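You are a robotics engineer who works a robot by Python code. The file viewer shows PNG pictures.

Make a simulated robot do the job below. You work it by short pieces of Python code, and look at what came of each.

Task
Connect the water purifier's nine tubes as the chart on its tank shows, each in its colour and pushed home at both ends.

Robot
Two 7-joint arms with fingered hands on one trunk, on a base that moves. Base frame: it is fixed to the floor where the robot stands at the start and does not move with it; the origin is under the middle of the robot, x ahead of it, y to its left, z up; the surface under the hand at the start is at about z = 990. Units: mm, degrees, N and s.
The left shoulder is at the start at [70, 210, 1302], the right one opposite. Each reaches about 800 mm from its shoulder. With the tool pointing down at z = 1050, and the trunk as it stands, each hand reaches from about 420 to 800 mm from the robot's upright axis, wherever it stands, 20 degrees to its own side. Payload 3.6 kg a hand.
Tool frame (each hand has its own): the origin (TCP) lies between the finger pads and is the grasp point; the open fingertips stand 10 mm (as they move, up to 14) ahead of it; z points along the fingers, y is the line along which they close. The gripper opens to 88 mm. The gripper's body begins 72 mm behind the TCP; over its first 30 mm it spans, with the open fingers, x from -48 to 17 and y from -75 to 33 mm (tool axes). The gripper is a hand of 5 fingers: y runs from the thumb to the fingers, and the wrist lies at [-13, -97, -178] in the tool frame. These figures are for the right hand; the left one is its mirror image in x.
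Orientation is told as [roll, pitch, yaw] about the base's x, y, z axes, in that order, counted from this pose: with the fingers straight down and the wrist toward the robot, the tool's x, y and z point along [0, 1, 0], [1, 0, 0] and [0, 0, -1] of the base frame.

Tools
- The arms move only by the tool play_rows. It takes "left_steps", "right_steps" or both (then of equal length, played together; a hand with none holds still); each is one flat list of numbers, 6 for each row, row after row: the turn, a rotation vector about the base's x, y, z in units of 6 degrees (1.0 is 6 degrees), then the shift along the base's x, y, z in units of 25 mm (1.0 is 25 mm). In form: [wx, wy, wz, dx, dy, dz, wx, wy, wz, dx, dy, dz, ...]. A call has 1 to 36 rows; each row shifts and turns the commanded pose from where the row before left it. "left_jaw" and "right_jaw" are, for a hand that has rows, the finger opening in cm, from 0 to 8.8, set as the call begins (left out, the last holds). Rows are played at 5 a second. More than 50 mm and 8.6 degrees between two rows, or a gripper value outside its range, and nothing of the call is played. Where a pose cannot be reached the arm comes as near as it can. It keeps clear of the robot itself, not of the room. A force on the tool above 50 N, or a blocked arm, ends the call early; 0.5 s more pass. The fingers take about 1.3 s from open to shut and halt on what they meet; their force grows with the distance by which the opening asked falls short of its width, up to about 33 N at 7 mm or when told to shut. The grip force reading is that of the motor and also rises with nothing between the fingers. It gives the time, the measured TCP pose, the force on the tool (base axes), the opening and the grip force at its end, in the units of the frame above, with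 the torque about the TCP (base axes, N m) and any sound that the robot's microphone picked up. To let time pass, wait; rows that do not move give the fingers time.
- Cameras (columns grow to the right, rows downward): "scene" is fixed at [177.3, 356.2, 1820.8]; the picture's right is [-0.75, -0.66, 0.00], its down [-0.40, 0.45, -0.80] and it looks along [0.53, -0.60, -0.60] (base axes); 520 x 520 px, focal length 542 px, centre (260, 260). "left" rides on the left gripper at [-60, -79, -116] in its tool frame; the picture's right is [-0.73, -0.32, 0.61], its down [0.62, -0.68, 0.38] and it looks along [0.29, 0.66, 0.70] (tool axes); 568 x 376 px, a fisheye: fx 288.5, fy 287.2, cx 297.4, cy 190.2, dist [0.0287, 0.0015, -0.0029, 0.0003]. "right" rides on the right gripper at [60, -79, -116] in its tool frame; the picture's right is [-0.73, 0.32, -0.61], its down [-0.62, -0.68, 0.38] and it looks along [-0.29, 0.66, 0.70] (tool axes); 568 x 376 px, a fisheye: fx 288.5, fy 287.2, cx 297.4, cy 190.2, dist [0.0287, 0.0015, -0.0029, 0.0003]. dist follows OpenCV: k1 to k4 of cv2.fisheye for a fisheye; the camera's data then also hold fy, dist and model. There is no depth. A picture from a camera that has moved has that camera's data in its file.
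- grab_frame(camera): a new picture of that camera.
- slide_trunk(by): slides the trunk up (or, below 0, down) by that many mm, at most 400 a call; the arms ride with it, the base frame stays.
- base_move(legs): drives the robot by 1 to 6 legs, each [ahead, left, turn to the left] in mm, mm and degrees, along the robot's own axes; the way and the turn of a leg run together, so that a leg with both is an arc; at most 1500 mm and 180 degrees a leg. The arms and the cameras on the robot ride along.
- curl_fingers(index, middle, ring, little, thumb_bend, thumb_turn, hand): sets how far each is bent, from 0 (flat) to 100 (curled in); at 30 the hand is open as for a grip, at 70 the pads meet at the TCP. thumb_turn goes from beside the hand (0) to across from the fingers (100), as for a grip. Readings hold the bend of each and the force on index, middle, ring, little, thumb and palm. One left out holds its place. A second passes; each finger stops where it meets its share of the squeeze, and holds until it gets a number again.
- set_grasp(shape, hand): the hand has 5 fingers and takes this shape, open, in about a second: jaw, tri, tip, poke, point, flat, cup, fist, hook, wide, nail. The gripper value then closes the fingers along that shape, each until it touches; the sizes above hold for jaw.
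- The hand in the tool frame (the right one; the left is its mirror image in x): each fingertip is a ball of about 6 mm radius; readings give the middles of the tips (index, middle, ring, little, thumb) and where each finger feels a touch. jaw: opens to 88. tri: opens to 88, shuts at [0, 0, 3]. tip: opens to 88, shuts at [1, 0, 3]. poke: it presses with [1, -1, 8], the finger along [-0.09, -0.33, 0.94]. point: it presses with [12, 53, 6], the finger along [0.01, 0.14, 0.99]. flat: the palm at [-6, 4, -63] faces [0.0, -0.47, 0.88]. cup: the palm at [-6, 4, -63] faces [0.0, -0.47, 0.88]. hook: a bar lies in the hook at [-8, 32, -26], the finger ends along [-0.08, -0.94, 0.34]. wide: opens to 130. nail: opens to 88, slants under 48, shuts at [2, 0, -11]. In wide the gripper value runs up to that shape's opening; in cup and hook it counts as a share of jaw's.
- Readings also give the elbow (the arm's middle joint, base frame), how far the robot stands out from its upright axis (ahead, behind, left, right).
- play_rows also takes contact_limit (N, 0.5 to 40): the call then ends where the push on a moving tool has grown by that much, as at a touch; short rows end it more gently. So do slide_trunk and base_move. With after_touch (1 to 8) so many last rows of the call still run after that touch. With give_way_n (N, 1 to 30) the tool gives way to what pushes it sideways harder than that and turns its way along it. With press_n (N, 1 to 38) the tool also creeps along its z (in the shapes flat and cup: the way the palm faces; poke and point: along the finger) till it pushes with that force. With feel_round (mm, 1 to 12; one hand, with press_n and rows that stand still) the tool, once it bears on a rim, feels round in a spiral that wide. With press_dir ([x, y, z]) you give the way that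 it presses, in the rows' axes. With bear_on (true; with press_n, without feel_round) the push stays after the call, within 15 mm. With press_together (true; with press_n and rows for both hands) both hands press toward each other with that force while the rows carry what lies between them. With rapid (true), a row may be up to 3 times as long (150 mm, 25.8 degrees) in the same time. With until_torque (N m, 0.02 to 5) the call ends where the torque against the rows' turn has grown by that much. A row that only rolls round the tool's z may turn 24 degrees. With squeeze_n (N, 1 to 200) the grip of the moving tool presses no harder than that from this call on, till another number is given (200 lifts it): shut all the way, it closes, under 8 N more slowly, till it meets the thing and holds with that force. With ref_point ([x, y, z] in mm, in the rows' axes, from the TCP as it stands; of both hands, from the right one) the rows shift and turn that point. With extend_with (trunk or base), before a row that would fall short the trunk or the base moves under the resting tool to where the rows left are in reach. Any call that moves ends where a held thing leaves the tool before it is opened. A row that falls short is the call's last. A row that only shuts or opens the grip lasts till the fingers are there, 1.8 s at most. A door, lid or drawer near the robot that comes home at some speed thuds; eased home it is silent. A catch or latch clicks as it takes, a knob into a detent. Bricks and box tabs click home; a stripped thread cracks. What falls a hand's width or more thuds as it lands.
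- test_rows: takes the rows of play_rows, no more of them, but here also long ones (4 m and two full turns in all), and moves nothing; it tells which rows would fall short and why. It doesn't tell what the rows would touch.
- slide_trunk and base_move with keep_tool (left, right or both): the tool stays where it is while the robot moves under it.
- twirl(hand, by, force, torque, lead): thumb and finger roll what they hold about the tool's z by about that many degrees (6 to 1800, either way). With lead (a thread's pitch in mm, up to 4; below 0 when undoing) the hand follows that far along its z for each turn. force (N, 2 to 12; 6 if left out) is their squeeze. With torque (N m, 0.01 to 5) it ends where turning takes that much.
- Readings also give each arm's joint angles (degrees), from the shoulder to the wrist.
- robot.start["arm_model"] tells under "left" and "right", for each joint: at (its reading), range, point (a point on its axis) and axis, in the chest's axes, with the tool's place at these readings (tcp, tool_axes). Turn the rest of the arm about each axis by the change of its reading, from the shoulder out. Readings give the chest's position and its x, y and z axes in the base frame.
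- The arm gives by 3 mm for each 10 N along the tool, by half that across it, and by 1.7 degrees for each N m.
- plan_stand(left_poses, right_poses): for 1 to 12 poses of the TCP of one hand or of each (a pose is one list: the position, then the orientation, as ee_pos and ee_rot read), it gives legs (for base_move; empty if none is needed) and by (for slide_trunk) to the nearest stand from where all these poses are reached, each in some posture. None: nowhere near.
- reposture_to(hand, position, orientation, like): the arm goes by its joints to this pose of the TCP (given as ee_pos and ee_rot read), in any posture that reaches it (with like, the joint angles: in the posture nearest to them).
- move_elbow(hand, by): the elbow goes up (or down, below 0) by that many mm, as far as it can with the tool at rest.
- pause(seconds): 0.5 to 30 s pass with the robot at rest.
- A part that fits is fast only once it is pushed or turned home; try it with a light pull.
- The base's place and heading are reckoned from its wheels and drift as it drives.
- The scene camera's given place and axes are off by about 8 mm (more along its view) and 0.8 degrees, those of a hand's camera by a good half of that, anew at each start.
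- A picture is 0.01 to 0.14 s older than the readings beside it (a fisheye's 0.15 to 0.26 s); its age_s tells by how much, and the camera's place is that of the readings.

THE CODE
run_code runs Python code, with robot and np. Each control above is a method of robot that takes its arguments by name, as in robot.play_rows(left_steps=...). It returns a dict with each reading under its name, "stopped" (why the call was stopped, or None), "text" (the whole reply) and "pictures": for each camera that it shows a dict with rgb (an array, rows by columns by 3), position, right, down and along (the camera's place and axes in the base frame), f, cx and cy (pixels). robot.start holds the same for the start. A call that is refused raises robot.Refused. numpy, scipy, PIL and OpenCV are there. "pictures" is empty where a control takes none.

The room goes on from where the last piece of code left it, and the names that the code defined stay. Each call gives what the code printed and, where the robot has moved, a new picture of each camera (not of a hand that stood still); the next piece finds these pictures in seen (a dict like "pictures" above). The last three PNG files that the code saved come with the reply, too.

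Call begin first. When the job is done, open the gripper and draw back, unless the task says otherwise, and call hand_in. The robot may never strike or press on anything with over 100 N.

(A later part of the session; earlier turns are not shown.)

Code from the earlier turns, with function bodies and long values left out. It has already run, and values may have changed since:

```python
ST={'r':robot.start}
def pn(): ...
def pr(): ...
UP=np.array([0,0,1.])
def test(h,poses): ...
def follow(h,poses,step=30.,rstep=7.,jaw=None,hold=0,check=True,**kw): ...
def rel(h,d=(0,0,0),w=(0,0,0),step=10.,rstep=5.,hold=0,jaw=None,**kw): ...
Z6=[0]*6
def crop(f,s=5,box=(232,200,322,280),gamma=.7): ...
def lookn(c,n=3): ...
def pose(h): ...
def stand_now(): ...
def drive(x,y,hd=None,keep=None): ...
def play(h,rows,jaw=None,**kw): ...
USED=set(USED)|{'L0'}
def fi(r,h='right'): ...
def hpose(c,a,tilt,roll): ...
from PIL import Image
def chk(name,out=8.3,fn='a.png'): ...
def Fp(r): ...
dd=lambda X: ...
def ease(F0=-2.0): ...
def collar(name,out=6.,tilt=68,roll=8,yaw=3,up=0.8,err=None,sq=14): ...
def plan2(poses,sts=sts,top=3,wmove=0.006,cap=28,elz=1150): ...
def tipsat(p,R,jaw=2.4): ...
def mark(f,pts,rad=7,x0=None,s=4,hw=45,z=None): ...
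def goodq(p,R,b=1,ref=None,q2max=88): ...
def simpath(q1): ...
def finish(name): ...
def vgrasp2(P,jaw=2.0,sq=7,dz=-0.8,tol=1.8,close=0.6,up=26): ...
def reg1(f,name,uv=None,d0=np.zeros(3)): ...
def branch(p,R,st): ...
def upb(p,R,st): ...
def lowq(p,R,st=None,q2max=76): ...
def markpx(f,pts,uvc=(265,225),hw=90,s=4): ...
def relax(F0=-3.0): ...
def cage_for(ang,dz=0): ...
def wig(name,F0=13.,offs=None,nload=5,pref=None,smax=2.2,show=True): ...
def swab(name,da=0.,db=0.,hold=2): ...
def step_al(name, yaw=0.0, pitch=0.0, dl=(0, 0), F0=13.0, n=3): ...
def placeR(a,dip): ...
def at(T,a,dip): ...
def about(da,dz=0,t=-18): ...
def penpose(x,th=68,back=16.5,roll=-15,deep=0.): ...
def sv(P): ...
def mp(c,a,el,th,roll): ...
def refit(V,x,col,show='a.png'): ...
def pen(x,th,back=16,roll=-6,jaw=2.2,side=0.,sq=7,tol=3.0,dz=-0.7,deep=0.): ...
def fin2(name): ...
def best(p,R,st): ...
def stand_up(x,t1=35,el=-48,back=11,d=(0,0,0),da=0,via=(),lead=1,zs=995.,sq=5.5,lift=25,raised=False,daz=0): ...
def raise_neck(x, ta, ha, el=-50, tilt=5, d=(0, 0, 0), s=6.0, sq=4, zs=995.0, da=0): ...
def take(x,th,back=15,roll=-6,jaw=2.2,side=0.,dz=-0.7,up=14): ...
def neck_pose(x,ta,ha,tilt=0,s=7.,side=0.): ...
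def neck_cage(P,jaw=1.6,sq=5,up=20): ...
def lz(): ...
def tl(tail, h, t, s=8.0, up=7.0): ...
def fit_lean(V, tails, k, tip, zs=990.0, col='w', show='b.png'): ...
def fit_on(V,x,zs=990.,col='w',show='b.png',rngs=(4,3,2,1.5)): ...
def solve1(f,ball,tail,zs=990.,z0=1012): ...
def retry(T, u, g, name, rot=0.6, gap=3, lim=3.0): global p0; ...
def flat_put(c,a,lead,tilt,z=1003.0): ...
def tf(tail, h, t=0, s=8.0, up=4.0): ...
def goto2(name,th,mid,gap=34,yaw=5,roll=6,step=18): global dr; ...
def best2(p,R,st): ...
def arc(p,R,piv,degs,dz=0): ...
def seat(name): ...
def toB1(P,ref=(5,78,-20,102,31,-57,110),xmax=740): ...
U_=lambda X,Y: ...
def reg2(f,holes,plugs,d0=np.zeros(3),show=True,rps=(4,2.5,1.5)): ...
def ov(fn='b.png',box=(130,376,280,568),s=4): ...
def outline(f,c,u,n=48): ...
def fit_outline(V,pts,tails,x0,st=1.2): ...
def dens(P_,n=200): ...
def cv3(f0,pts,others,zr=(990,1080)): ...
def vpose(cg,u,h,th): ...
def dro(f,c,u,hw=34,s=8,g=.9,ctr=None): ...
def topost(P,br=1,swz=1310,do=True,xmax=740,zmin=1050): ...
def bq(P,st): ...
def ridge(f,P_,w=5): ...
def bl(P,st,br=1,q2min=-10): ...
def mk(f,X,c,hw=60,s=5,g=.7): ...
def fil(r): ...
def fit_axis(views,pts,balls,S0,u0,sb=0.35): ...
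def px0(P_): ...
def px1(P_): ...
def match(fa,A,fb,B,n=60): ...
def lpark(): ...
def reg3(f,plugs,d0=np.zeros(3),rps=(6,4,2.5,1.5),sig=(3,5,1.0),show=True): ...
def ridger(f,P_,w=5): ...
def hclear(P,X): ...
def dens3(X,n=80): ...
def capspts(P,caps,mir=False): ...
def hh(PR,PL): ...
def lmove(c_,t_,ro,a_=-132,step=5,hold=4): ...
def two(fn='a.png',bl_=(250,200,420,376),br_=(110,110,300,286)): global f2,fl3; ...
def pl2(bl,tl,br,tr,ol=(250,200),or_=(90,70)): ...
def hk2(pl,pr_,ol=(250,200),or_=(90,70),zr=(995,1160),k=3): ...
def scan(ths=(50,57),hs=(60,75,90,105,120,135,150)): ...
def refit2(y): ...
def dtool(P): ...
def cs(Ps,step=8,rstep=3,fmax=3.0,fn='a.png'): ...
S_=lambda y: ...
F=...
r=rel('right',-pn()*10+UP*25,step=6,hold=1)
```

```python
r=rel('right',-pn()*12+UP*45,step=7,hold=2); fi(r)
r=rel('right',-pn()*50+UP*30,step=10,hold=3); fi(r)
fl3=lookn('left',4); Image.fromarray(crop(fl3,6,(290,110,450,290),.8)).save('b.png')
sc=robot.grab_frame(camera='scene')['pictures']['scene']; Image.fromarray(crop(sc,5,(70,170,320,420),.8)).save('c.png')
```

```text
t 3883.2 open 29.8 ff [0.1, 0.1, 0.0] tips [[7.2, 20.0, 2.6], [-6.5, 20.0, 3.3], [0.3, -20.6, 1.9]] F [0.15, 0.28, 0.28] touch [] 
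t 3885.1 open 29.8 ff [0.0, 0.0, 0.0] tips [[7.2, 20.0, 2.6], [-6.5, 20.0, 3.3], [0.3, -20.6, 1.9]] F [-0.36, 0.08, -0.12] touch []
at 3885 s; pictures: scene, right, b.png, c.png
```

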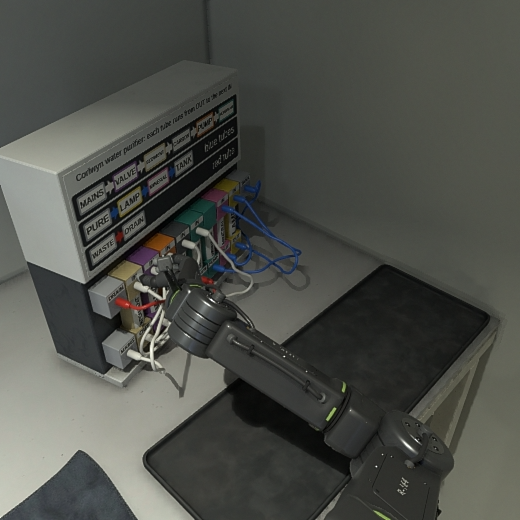

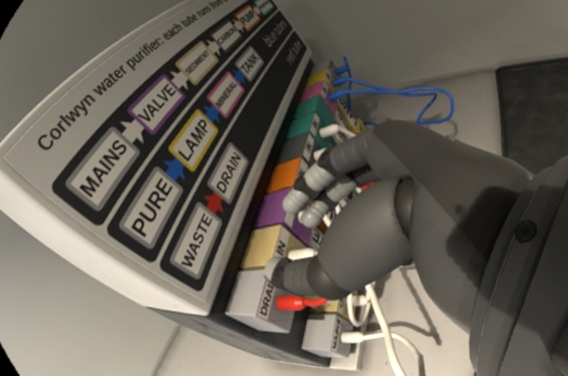

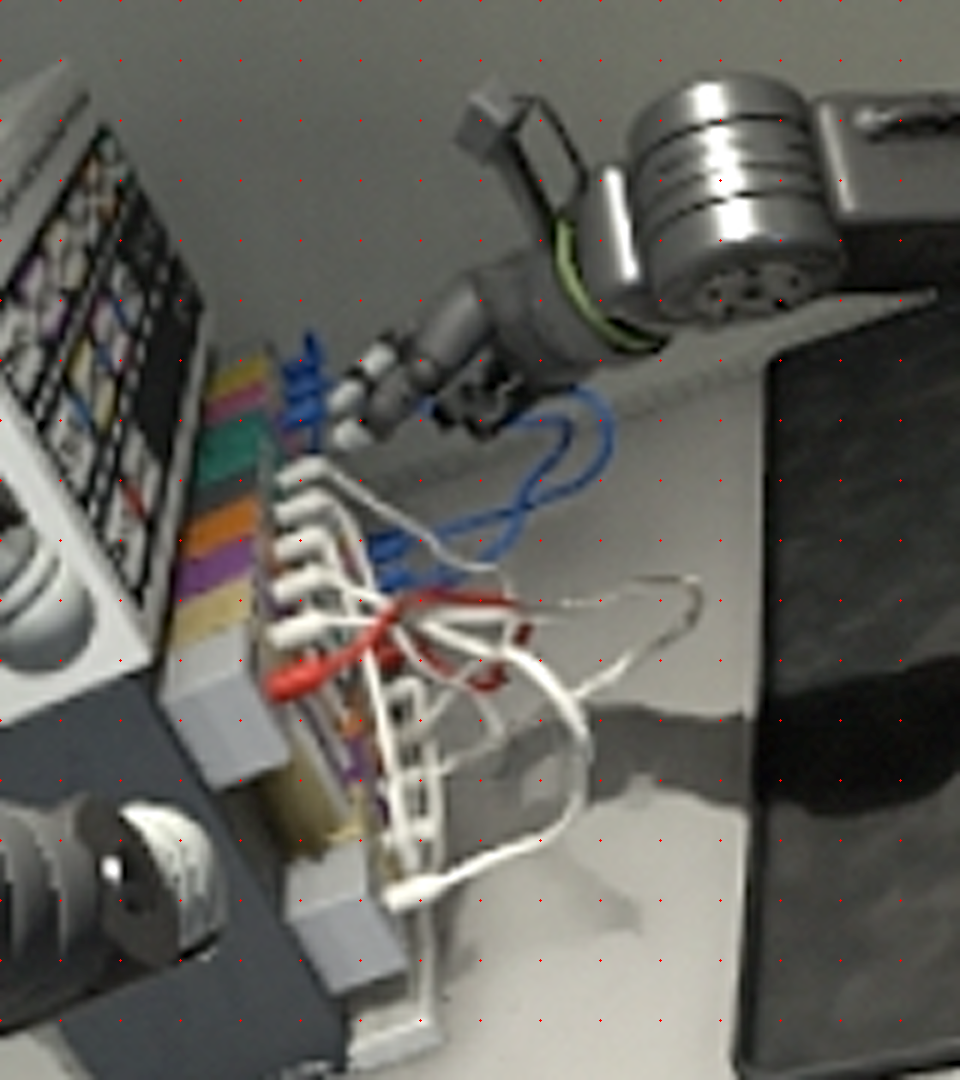

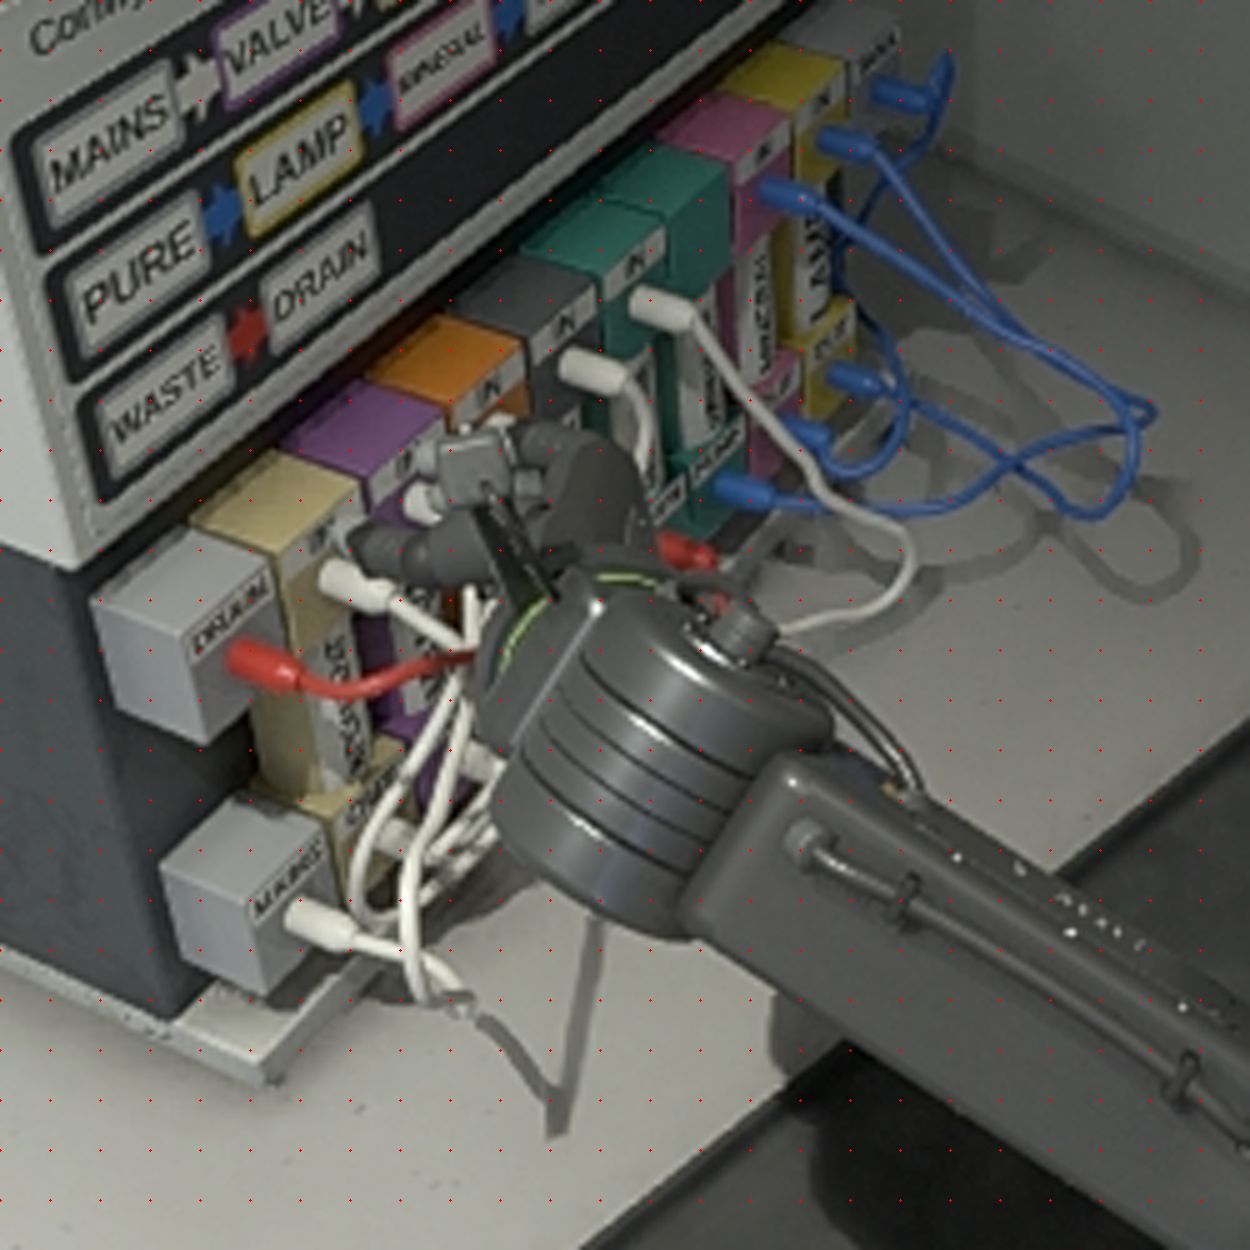

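```python
COL={n:'w' for n in ['L0','L1','L2','L3','L4','U1','U2','U3','U4','U5']}; COL.update({n:'b' for n in ['L6','L7','L8','U7','U8','U9']}); COL.update({'L5':'r','U0':'r'})
print(len(COL),sorted(set(COL)^set(USED)))
Pv=[hpose((730,-150,1300),13,60,8),hpose((735,-260,1300),20,58,8),hpose((640,-270,1230),55,48,5)]
print([bq(P,stand_now())[0] for P in Pv],test('right',Pv))
VV=[]
for P in Pv:
    r=follow('right',[P],step=20,rstep=5,hold=3); VV.append(lookn('right',4)); print(r['right_joint angles'],r['right_mean force'])
for f,fn in zip(VV,'abc'): Image.fromarray(f['rgb'][:, :420]).resize((1260,1128),Image.LANCZOS).save(fn+'.png')
```

```text
18 []
TEST: right hand would fall short: row 11 (row 11: the arm is stretched; short by 12.0 mm and 4.0 degrees; no clear posture reaches the last pose from here; it does with the base 0.0 mm ahead and -100.0 to the left; it does with the tool turned by [-14.0, -15.0, -22.0] degrees about the base axes; with extend_with the robot looks for a place from which the rows are in reach)
[36, 51, -50] False
[-1.0, 72.9, 16.1, 95.6, 44.1, -50.8, 110.4] [-0.15, 0.15, -0.04]
[32.8, 72.2, -6.1, 58.5, 74.7, -45.9, 61.8] [-0.3, -0.97, 0.0]
TEST: right hand would fall short: row 5 (row 5: the arm is stretched; short by 9.0 mm and 3.0 degrees; no clear posture reaches the last pose from here; it does with the base 0.0 mm ahead and -100.0 to the left; it does with the tool turned by [-14.0, -15.0, -22.0] degrees about the base axes; with extend_with the robot looks for a place from which the rows are in reach)
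Traceback (most recent call last):
  File "code816", line 7, in <module>
    r=follow('right',[P],step=20,rstep=5,hold=3); VV.append(lookn('right',4)); print(r['right_joint angles'],r['right_mean force'])
  File "code22", line 16, in follow
    if check and not test(h,poses): raise RuntimeError('not reachable')
                                    ^^^^^^^^^^^^^^^^^^^^^^^^^^^^^^^^^^^
RuntimeError: not reachable
at 3890 s; pictures: scene, right
```

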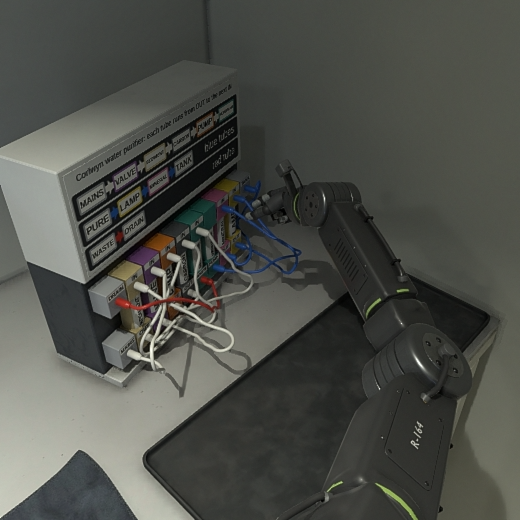

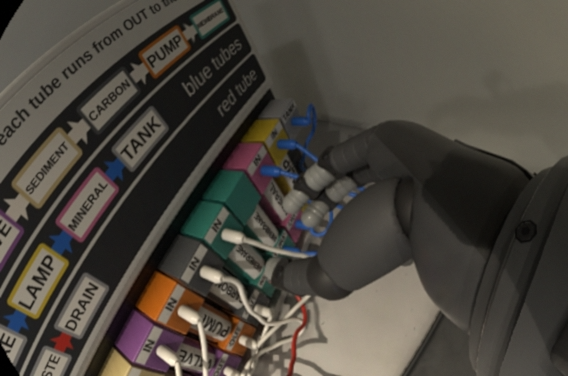

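```python
Pv=[hpose((660,-180,1230),45,50,5),hpose((665,-70,1210),45,50,5)]
print([bq(P,stand_now())[0] for P in Pv])
if test('right',Pv):
    for P in Pv:
        r=follow('right',[P],step=20,rstep=5,hold=3); VV.append(lookn('right',4)); print(r['right_joint angles'],r['right_mean force'])
    for f,fn in zip(VV[2:],'ab'): Image.fromarray(f['rgb'][:, :460]).resize((1380,1128),Image.LANCZOS).save(fn+'.png')
Image.fromarray(VV[0]['rgb'][100:, 100:420]).resize((1280,1104),Image.LANCZOS).save('c.png')
```

```text
[-50, -50]
[-11.0, 67.7, 31.3, 75.4, 92.7, -53.4, 32.0] [0.15, 0.44, -0.18]
[-22.5, 62.6, 33.1, 101.4, 74.2, -46.8, 58.2] [0.12, 0.71, 0.0]
at 3894 s; pictures: scene, right, a.png, b.png, c.png
```

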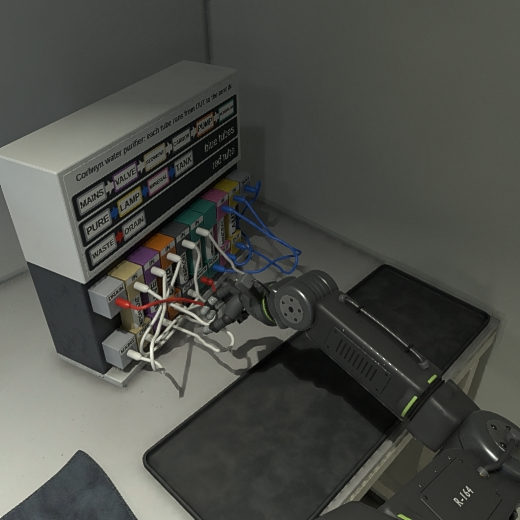

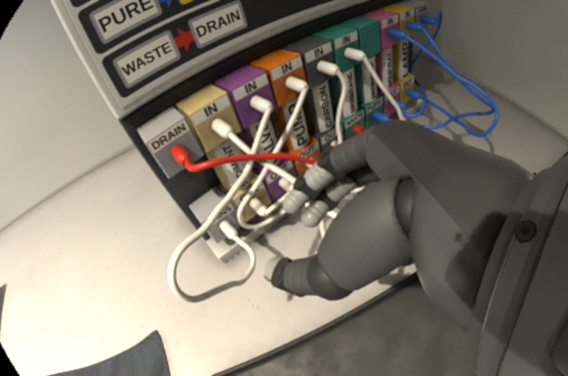

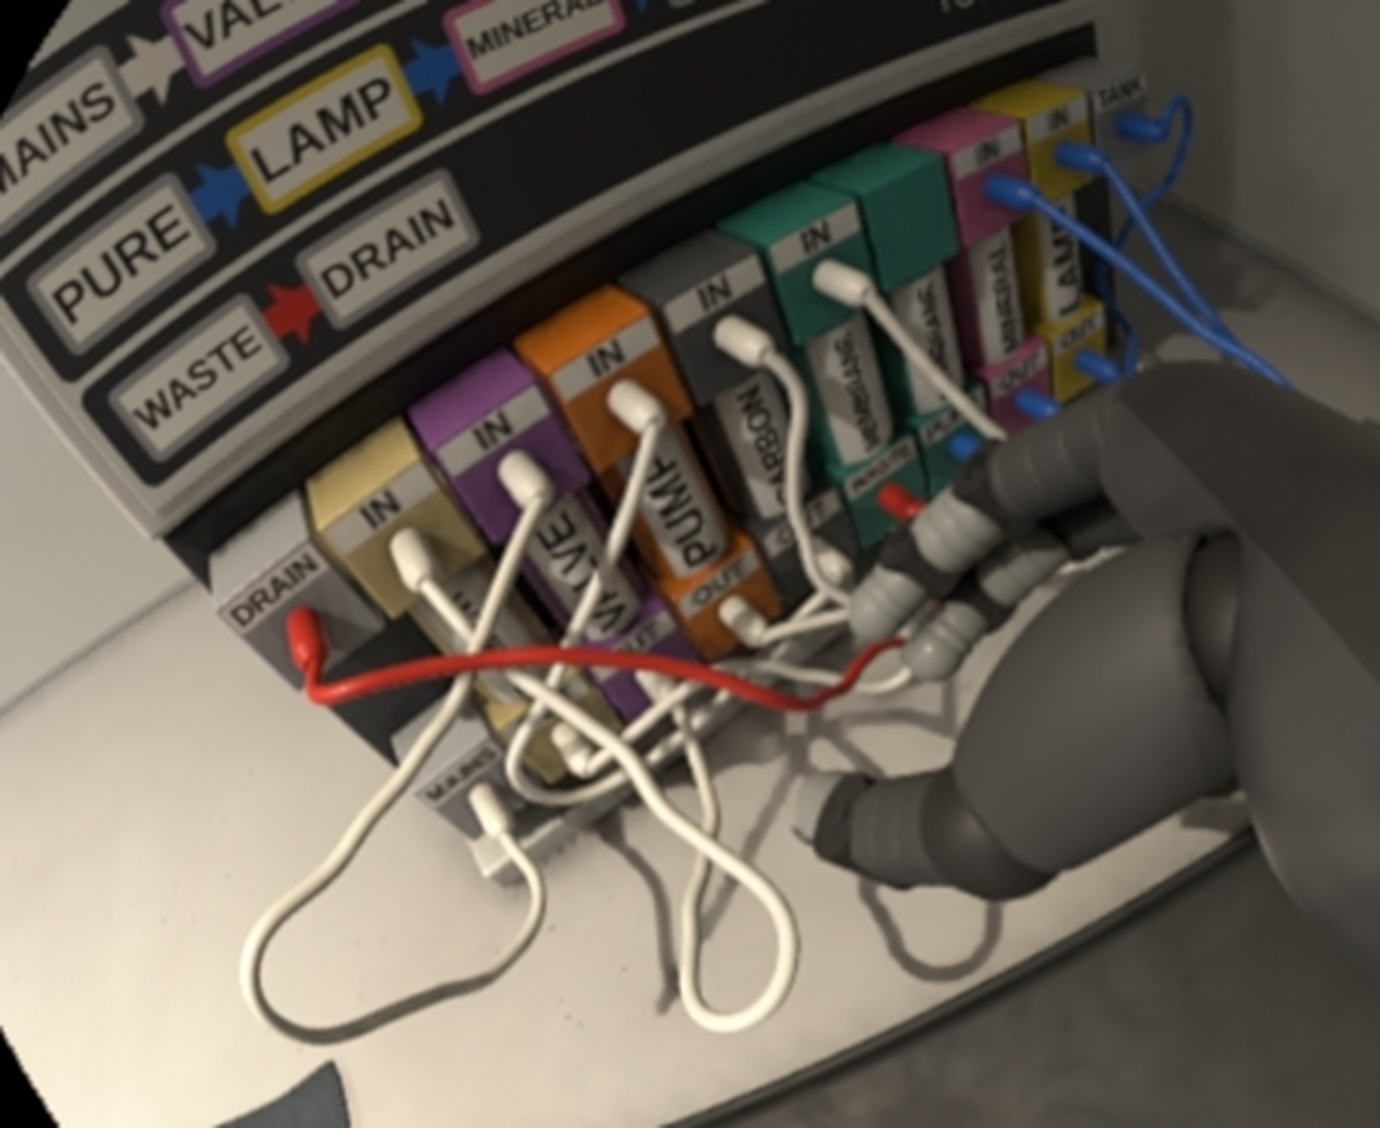

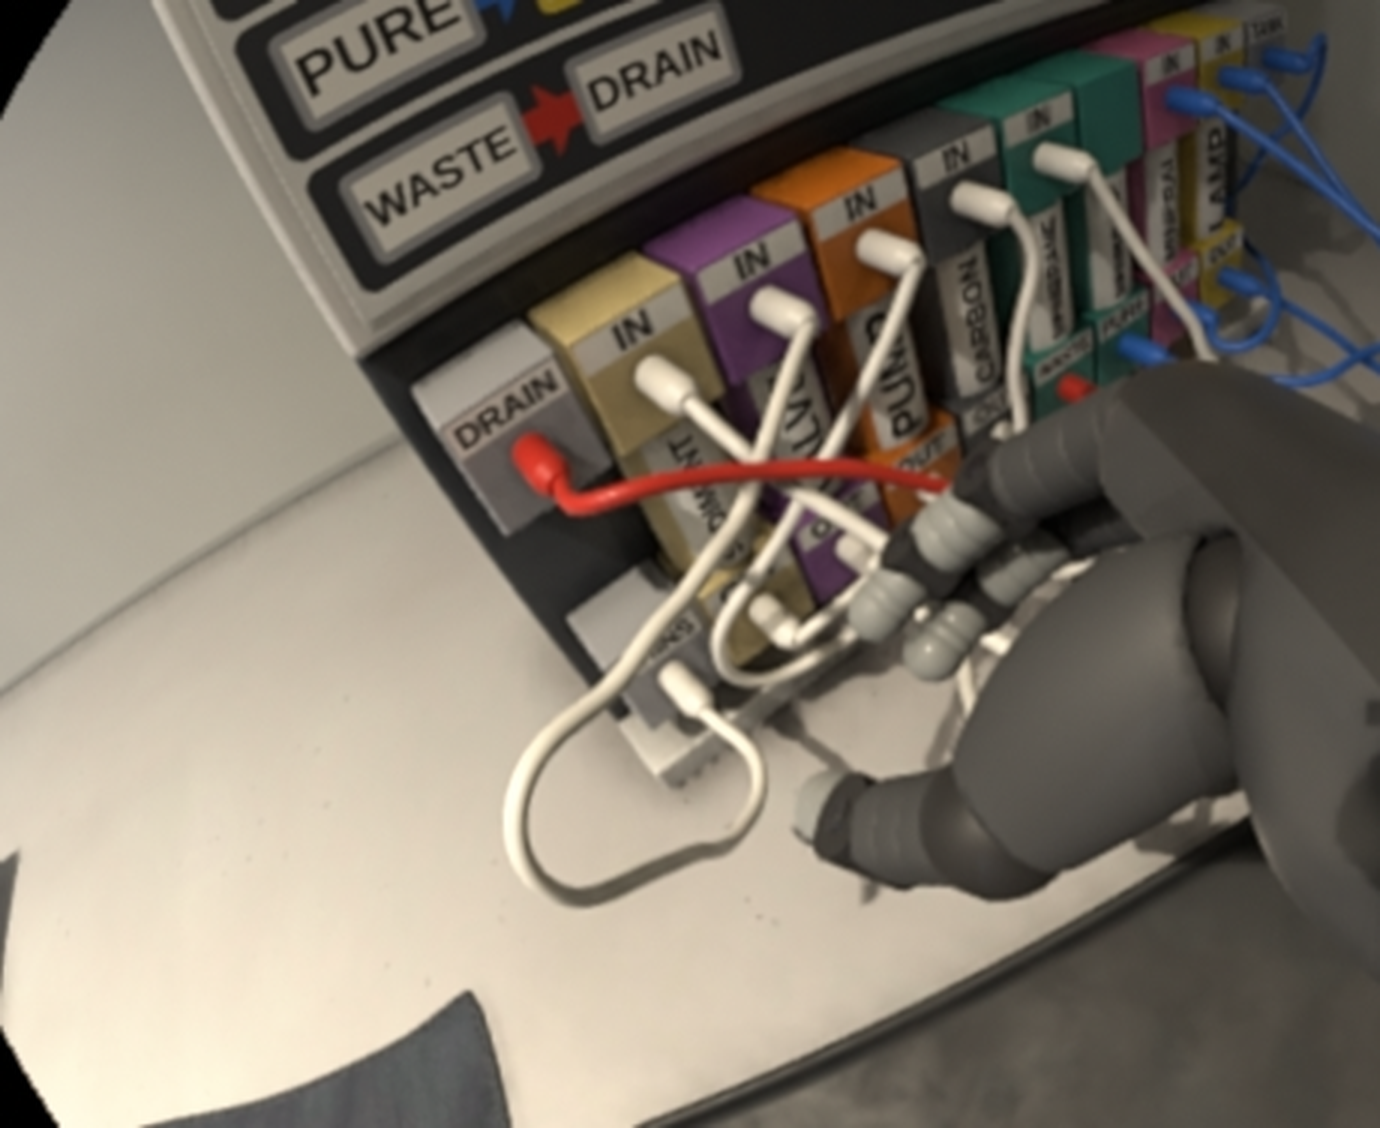

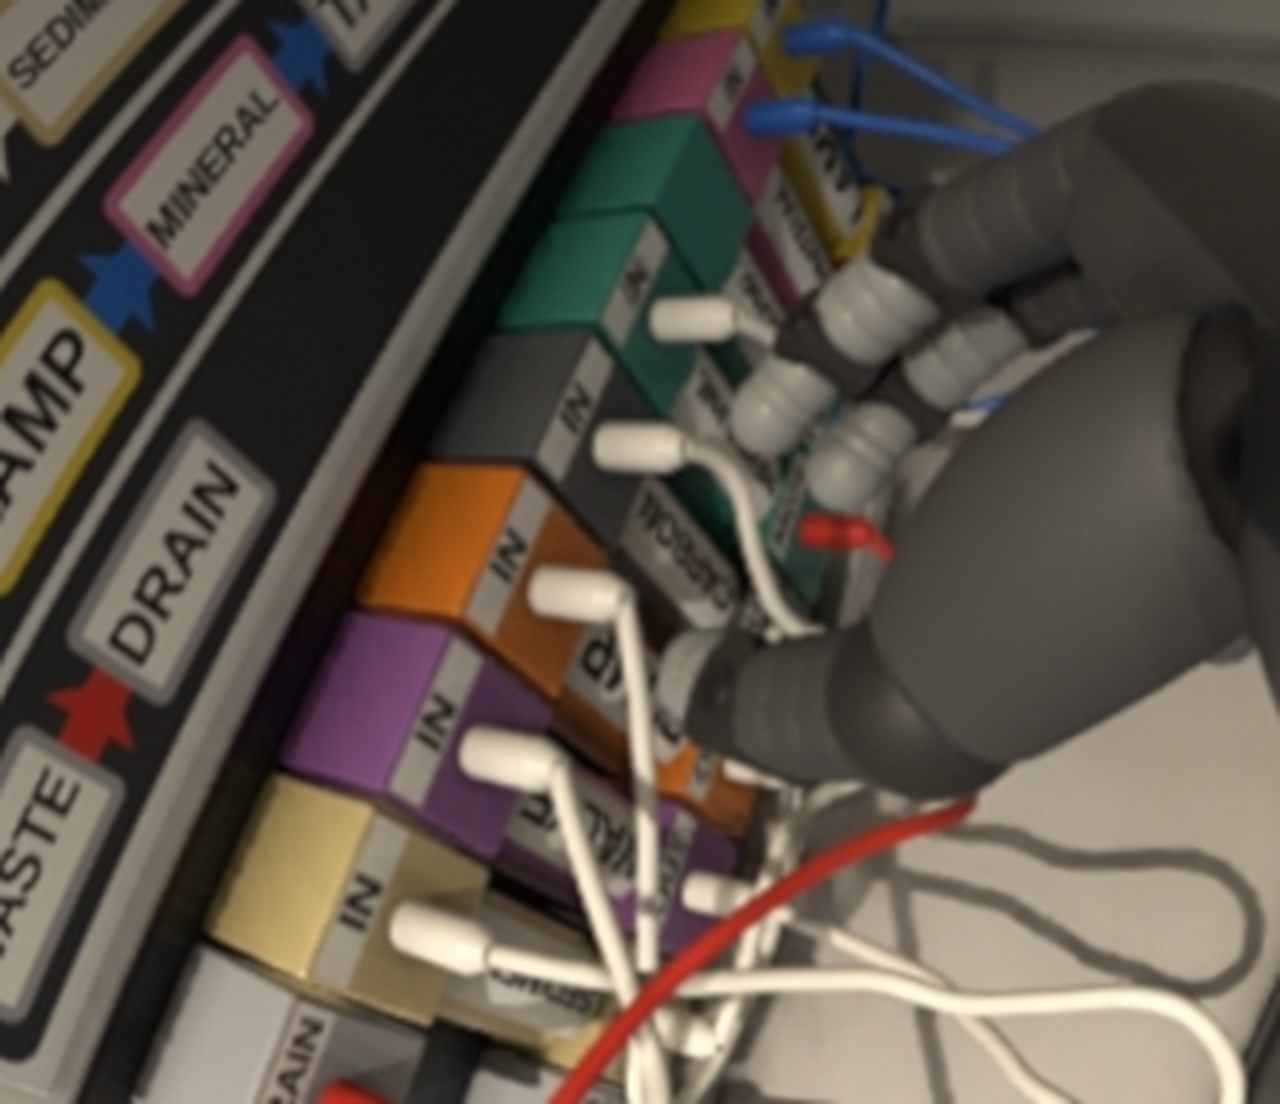

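```python
r=follow('right',[hpose((650,-170,1270),45,48,5)],step=20,rstep=5,hold=1)
r=drive(170,150,0); print(pose('right')[0].round(),r['right_elbow'],r['right_joint angles'])
Pv=[hpose((690,-470,1235),45,50,5),hpose((640,-400,1180),62,50,5),hpose((630,-290,1150),62,52,5)]
print([bq(P,stand_now())[0] for P in Pv],test('right',Pv))
f=lookn('right',4); VV.append(f); Image.fromarray(f['rgb'][:, :460]).resize((1380,1128),Image.LANCZOS).save('a.png')
```

```text
base [ 166.6  153.1   -0.  1403.4] None
[ 647. -449. 1272.] [200.2, -356.1, 1313.0] [-16.9, 69.8, 40.3, 81.4, 89.7, -58.0, 38.3]
[39, 33, -50] True
at 3898 s; pictures: scene, right, left, a.png
```

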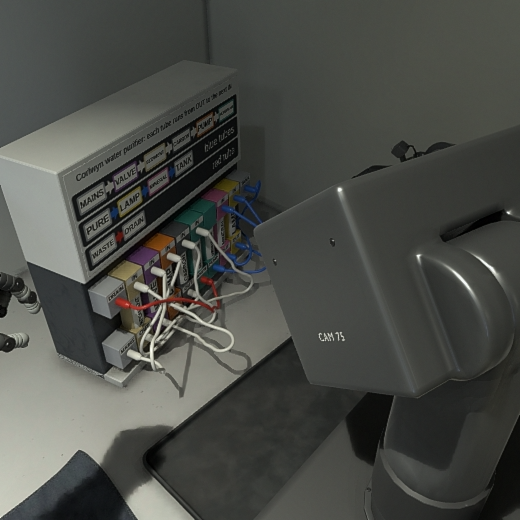

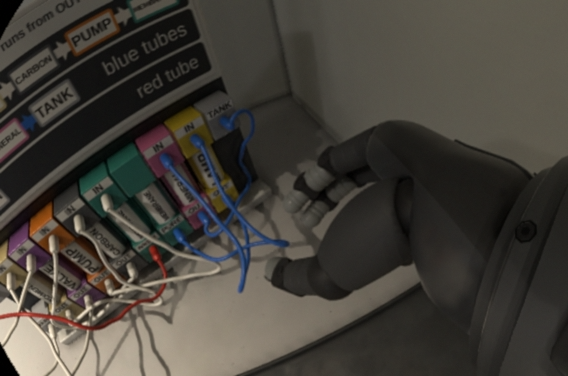

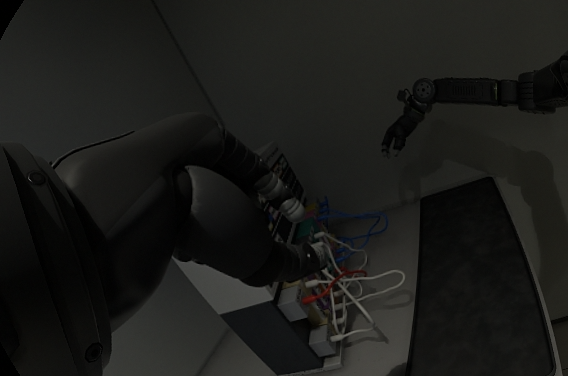

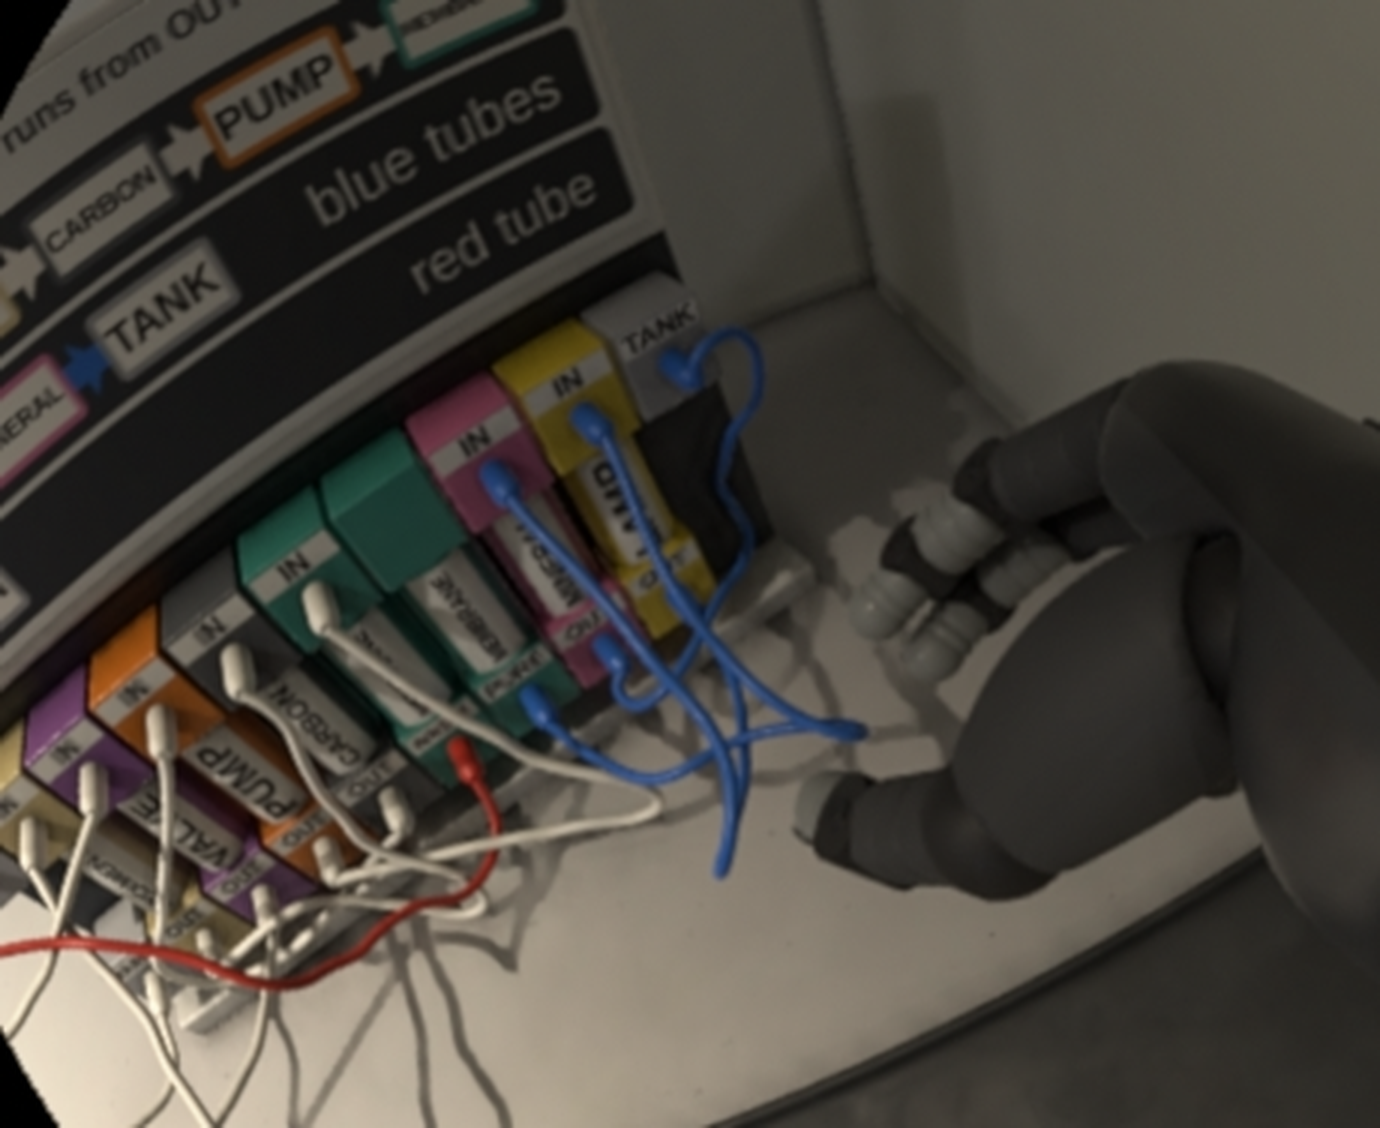

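```python
Pv=[hpose((790,-370,1290),20,55,8),hpose((660,-340,1230),40,48,5),hpose((650,-310,1130),50,50,5)]
ok=test('right',Pv); print(ok)
W2=[]
if ok:
    for P in Pv:
        r=follow('right',[P],step=20,rstep=5,hold=3); W2.append(lookn('right',4)); print(r['right_joint angles'],r['right_elbow'],r['right_mean force'])
    for f,fn in zip(W2,'abc'): Image.fromarray(f['rgb'][:, :420]).resize((1260,1128),Image.LANCZOS).save(fn+'.png')
```

```text
True
[-38.6, 110.2, 21.7, 87.9, 55.4, -27.1, 136.4] [299.9, -351.8, 1477.3] [0.18, 0.19, -0.04]
[-27.0, 64.8, 37.7, 107.1, 66.2, -49.7, 71.2] [173.3, -349.1, 1291.6] [-0.84, -0.04, -0.14]
[-26.3, 59.2, 23.8, 100.9, 76.4, -35.2, 49.8] [165.4, -332.6, 1260.5] [0.18, -0.07, -0.32]
at 3906 s; pictures: scene, right, a.png, b.png, c.png
```

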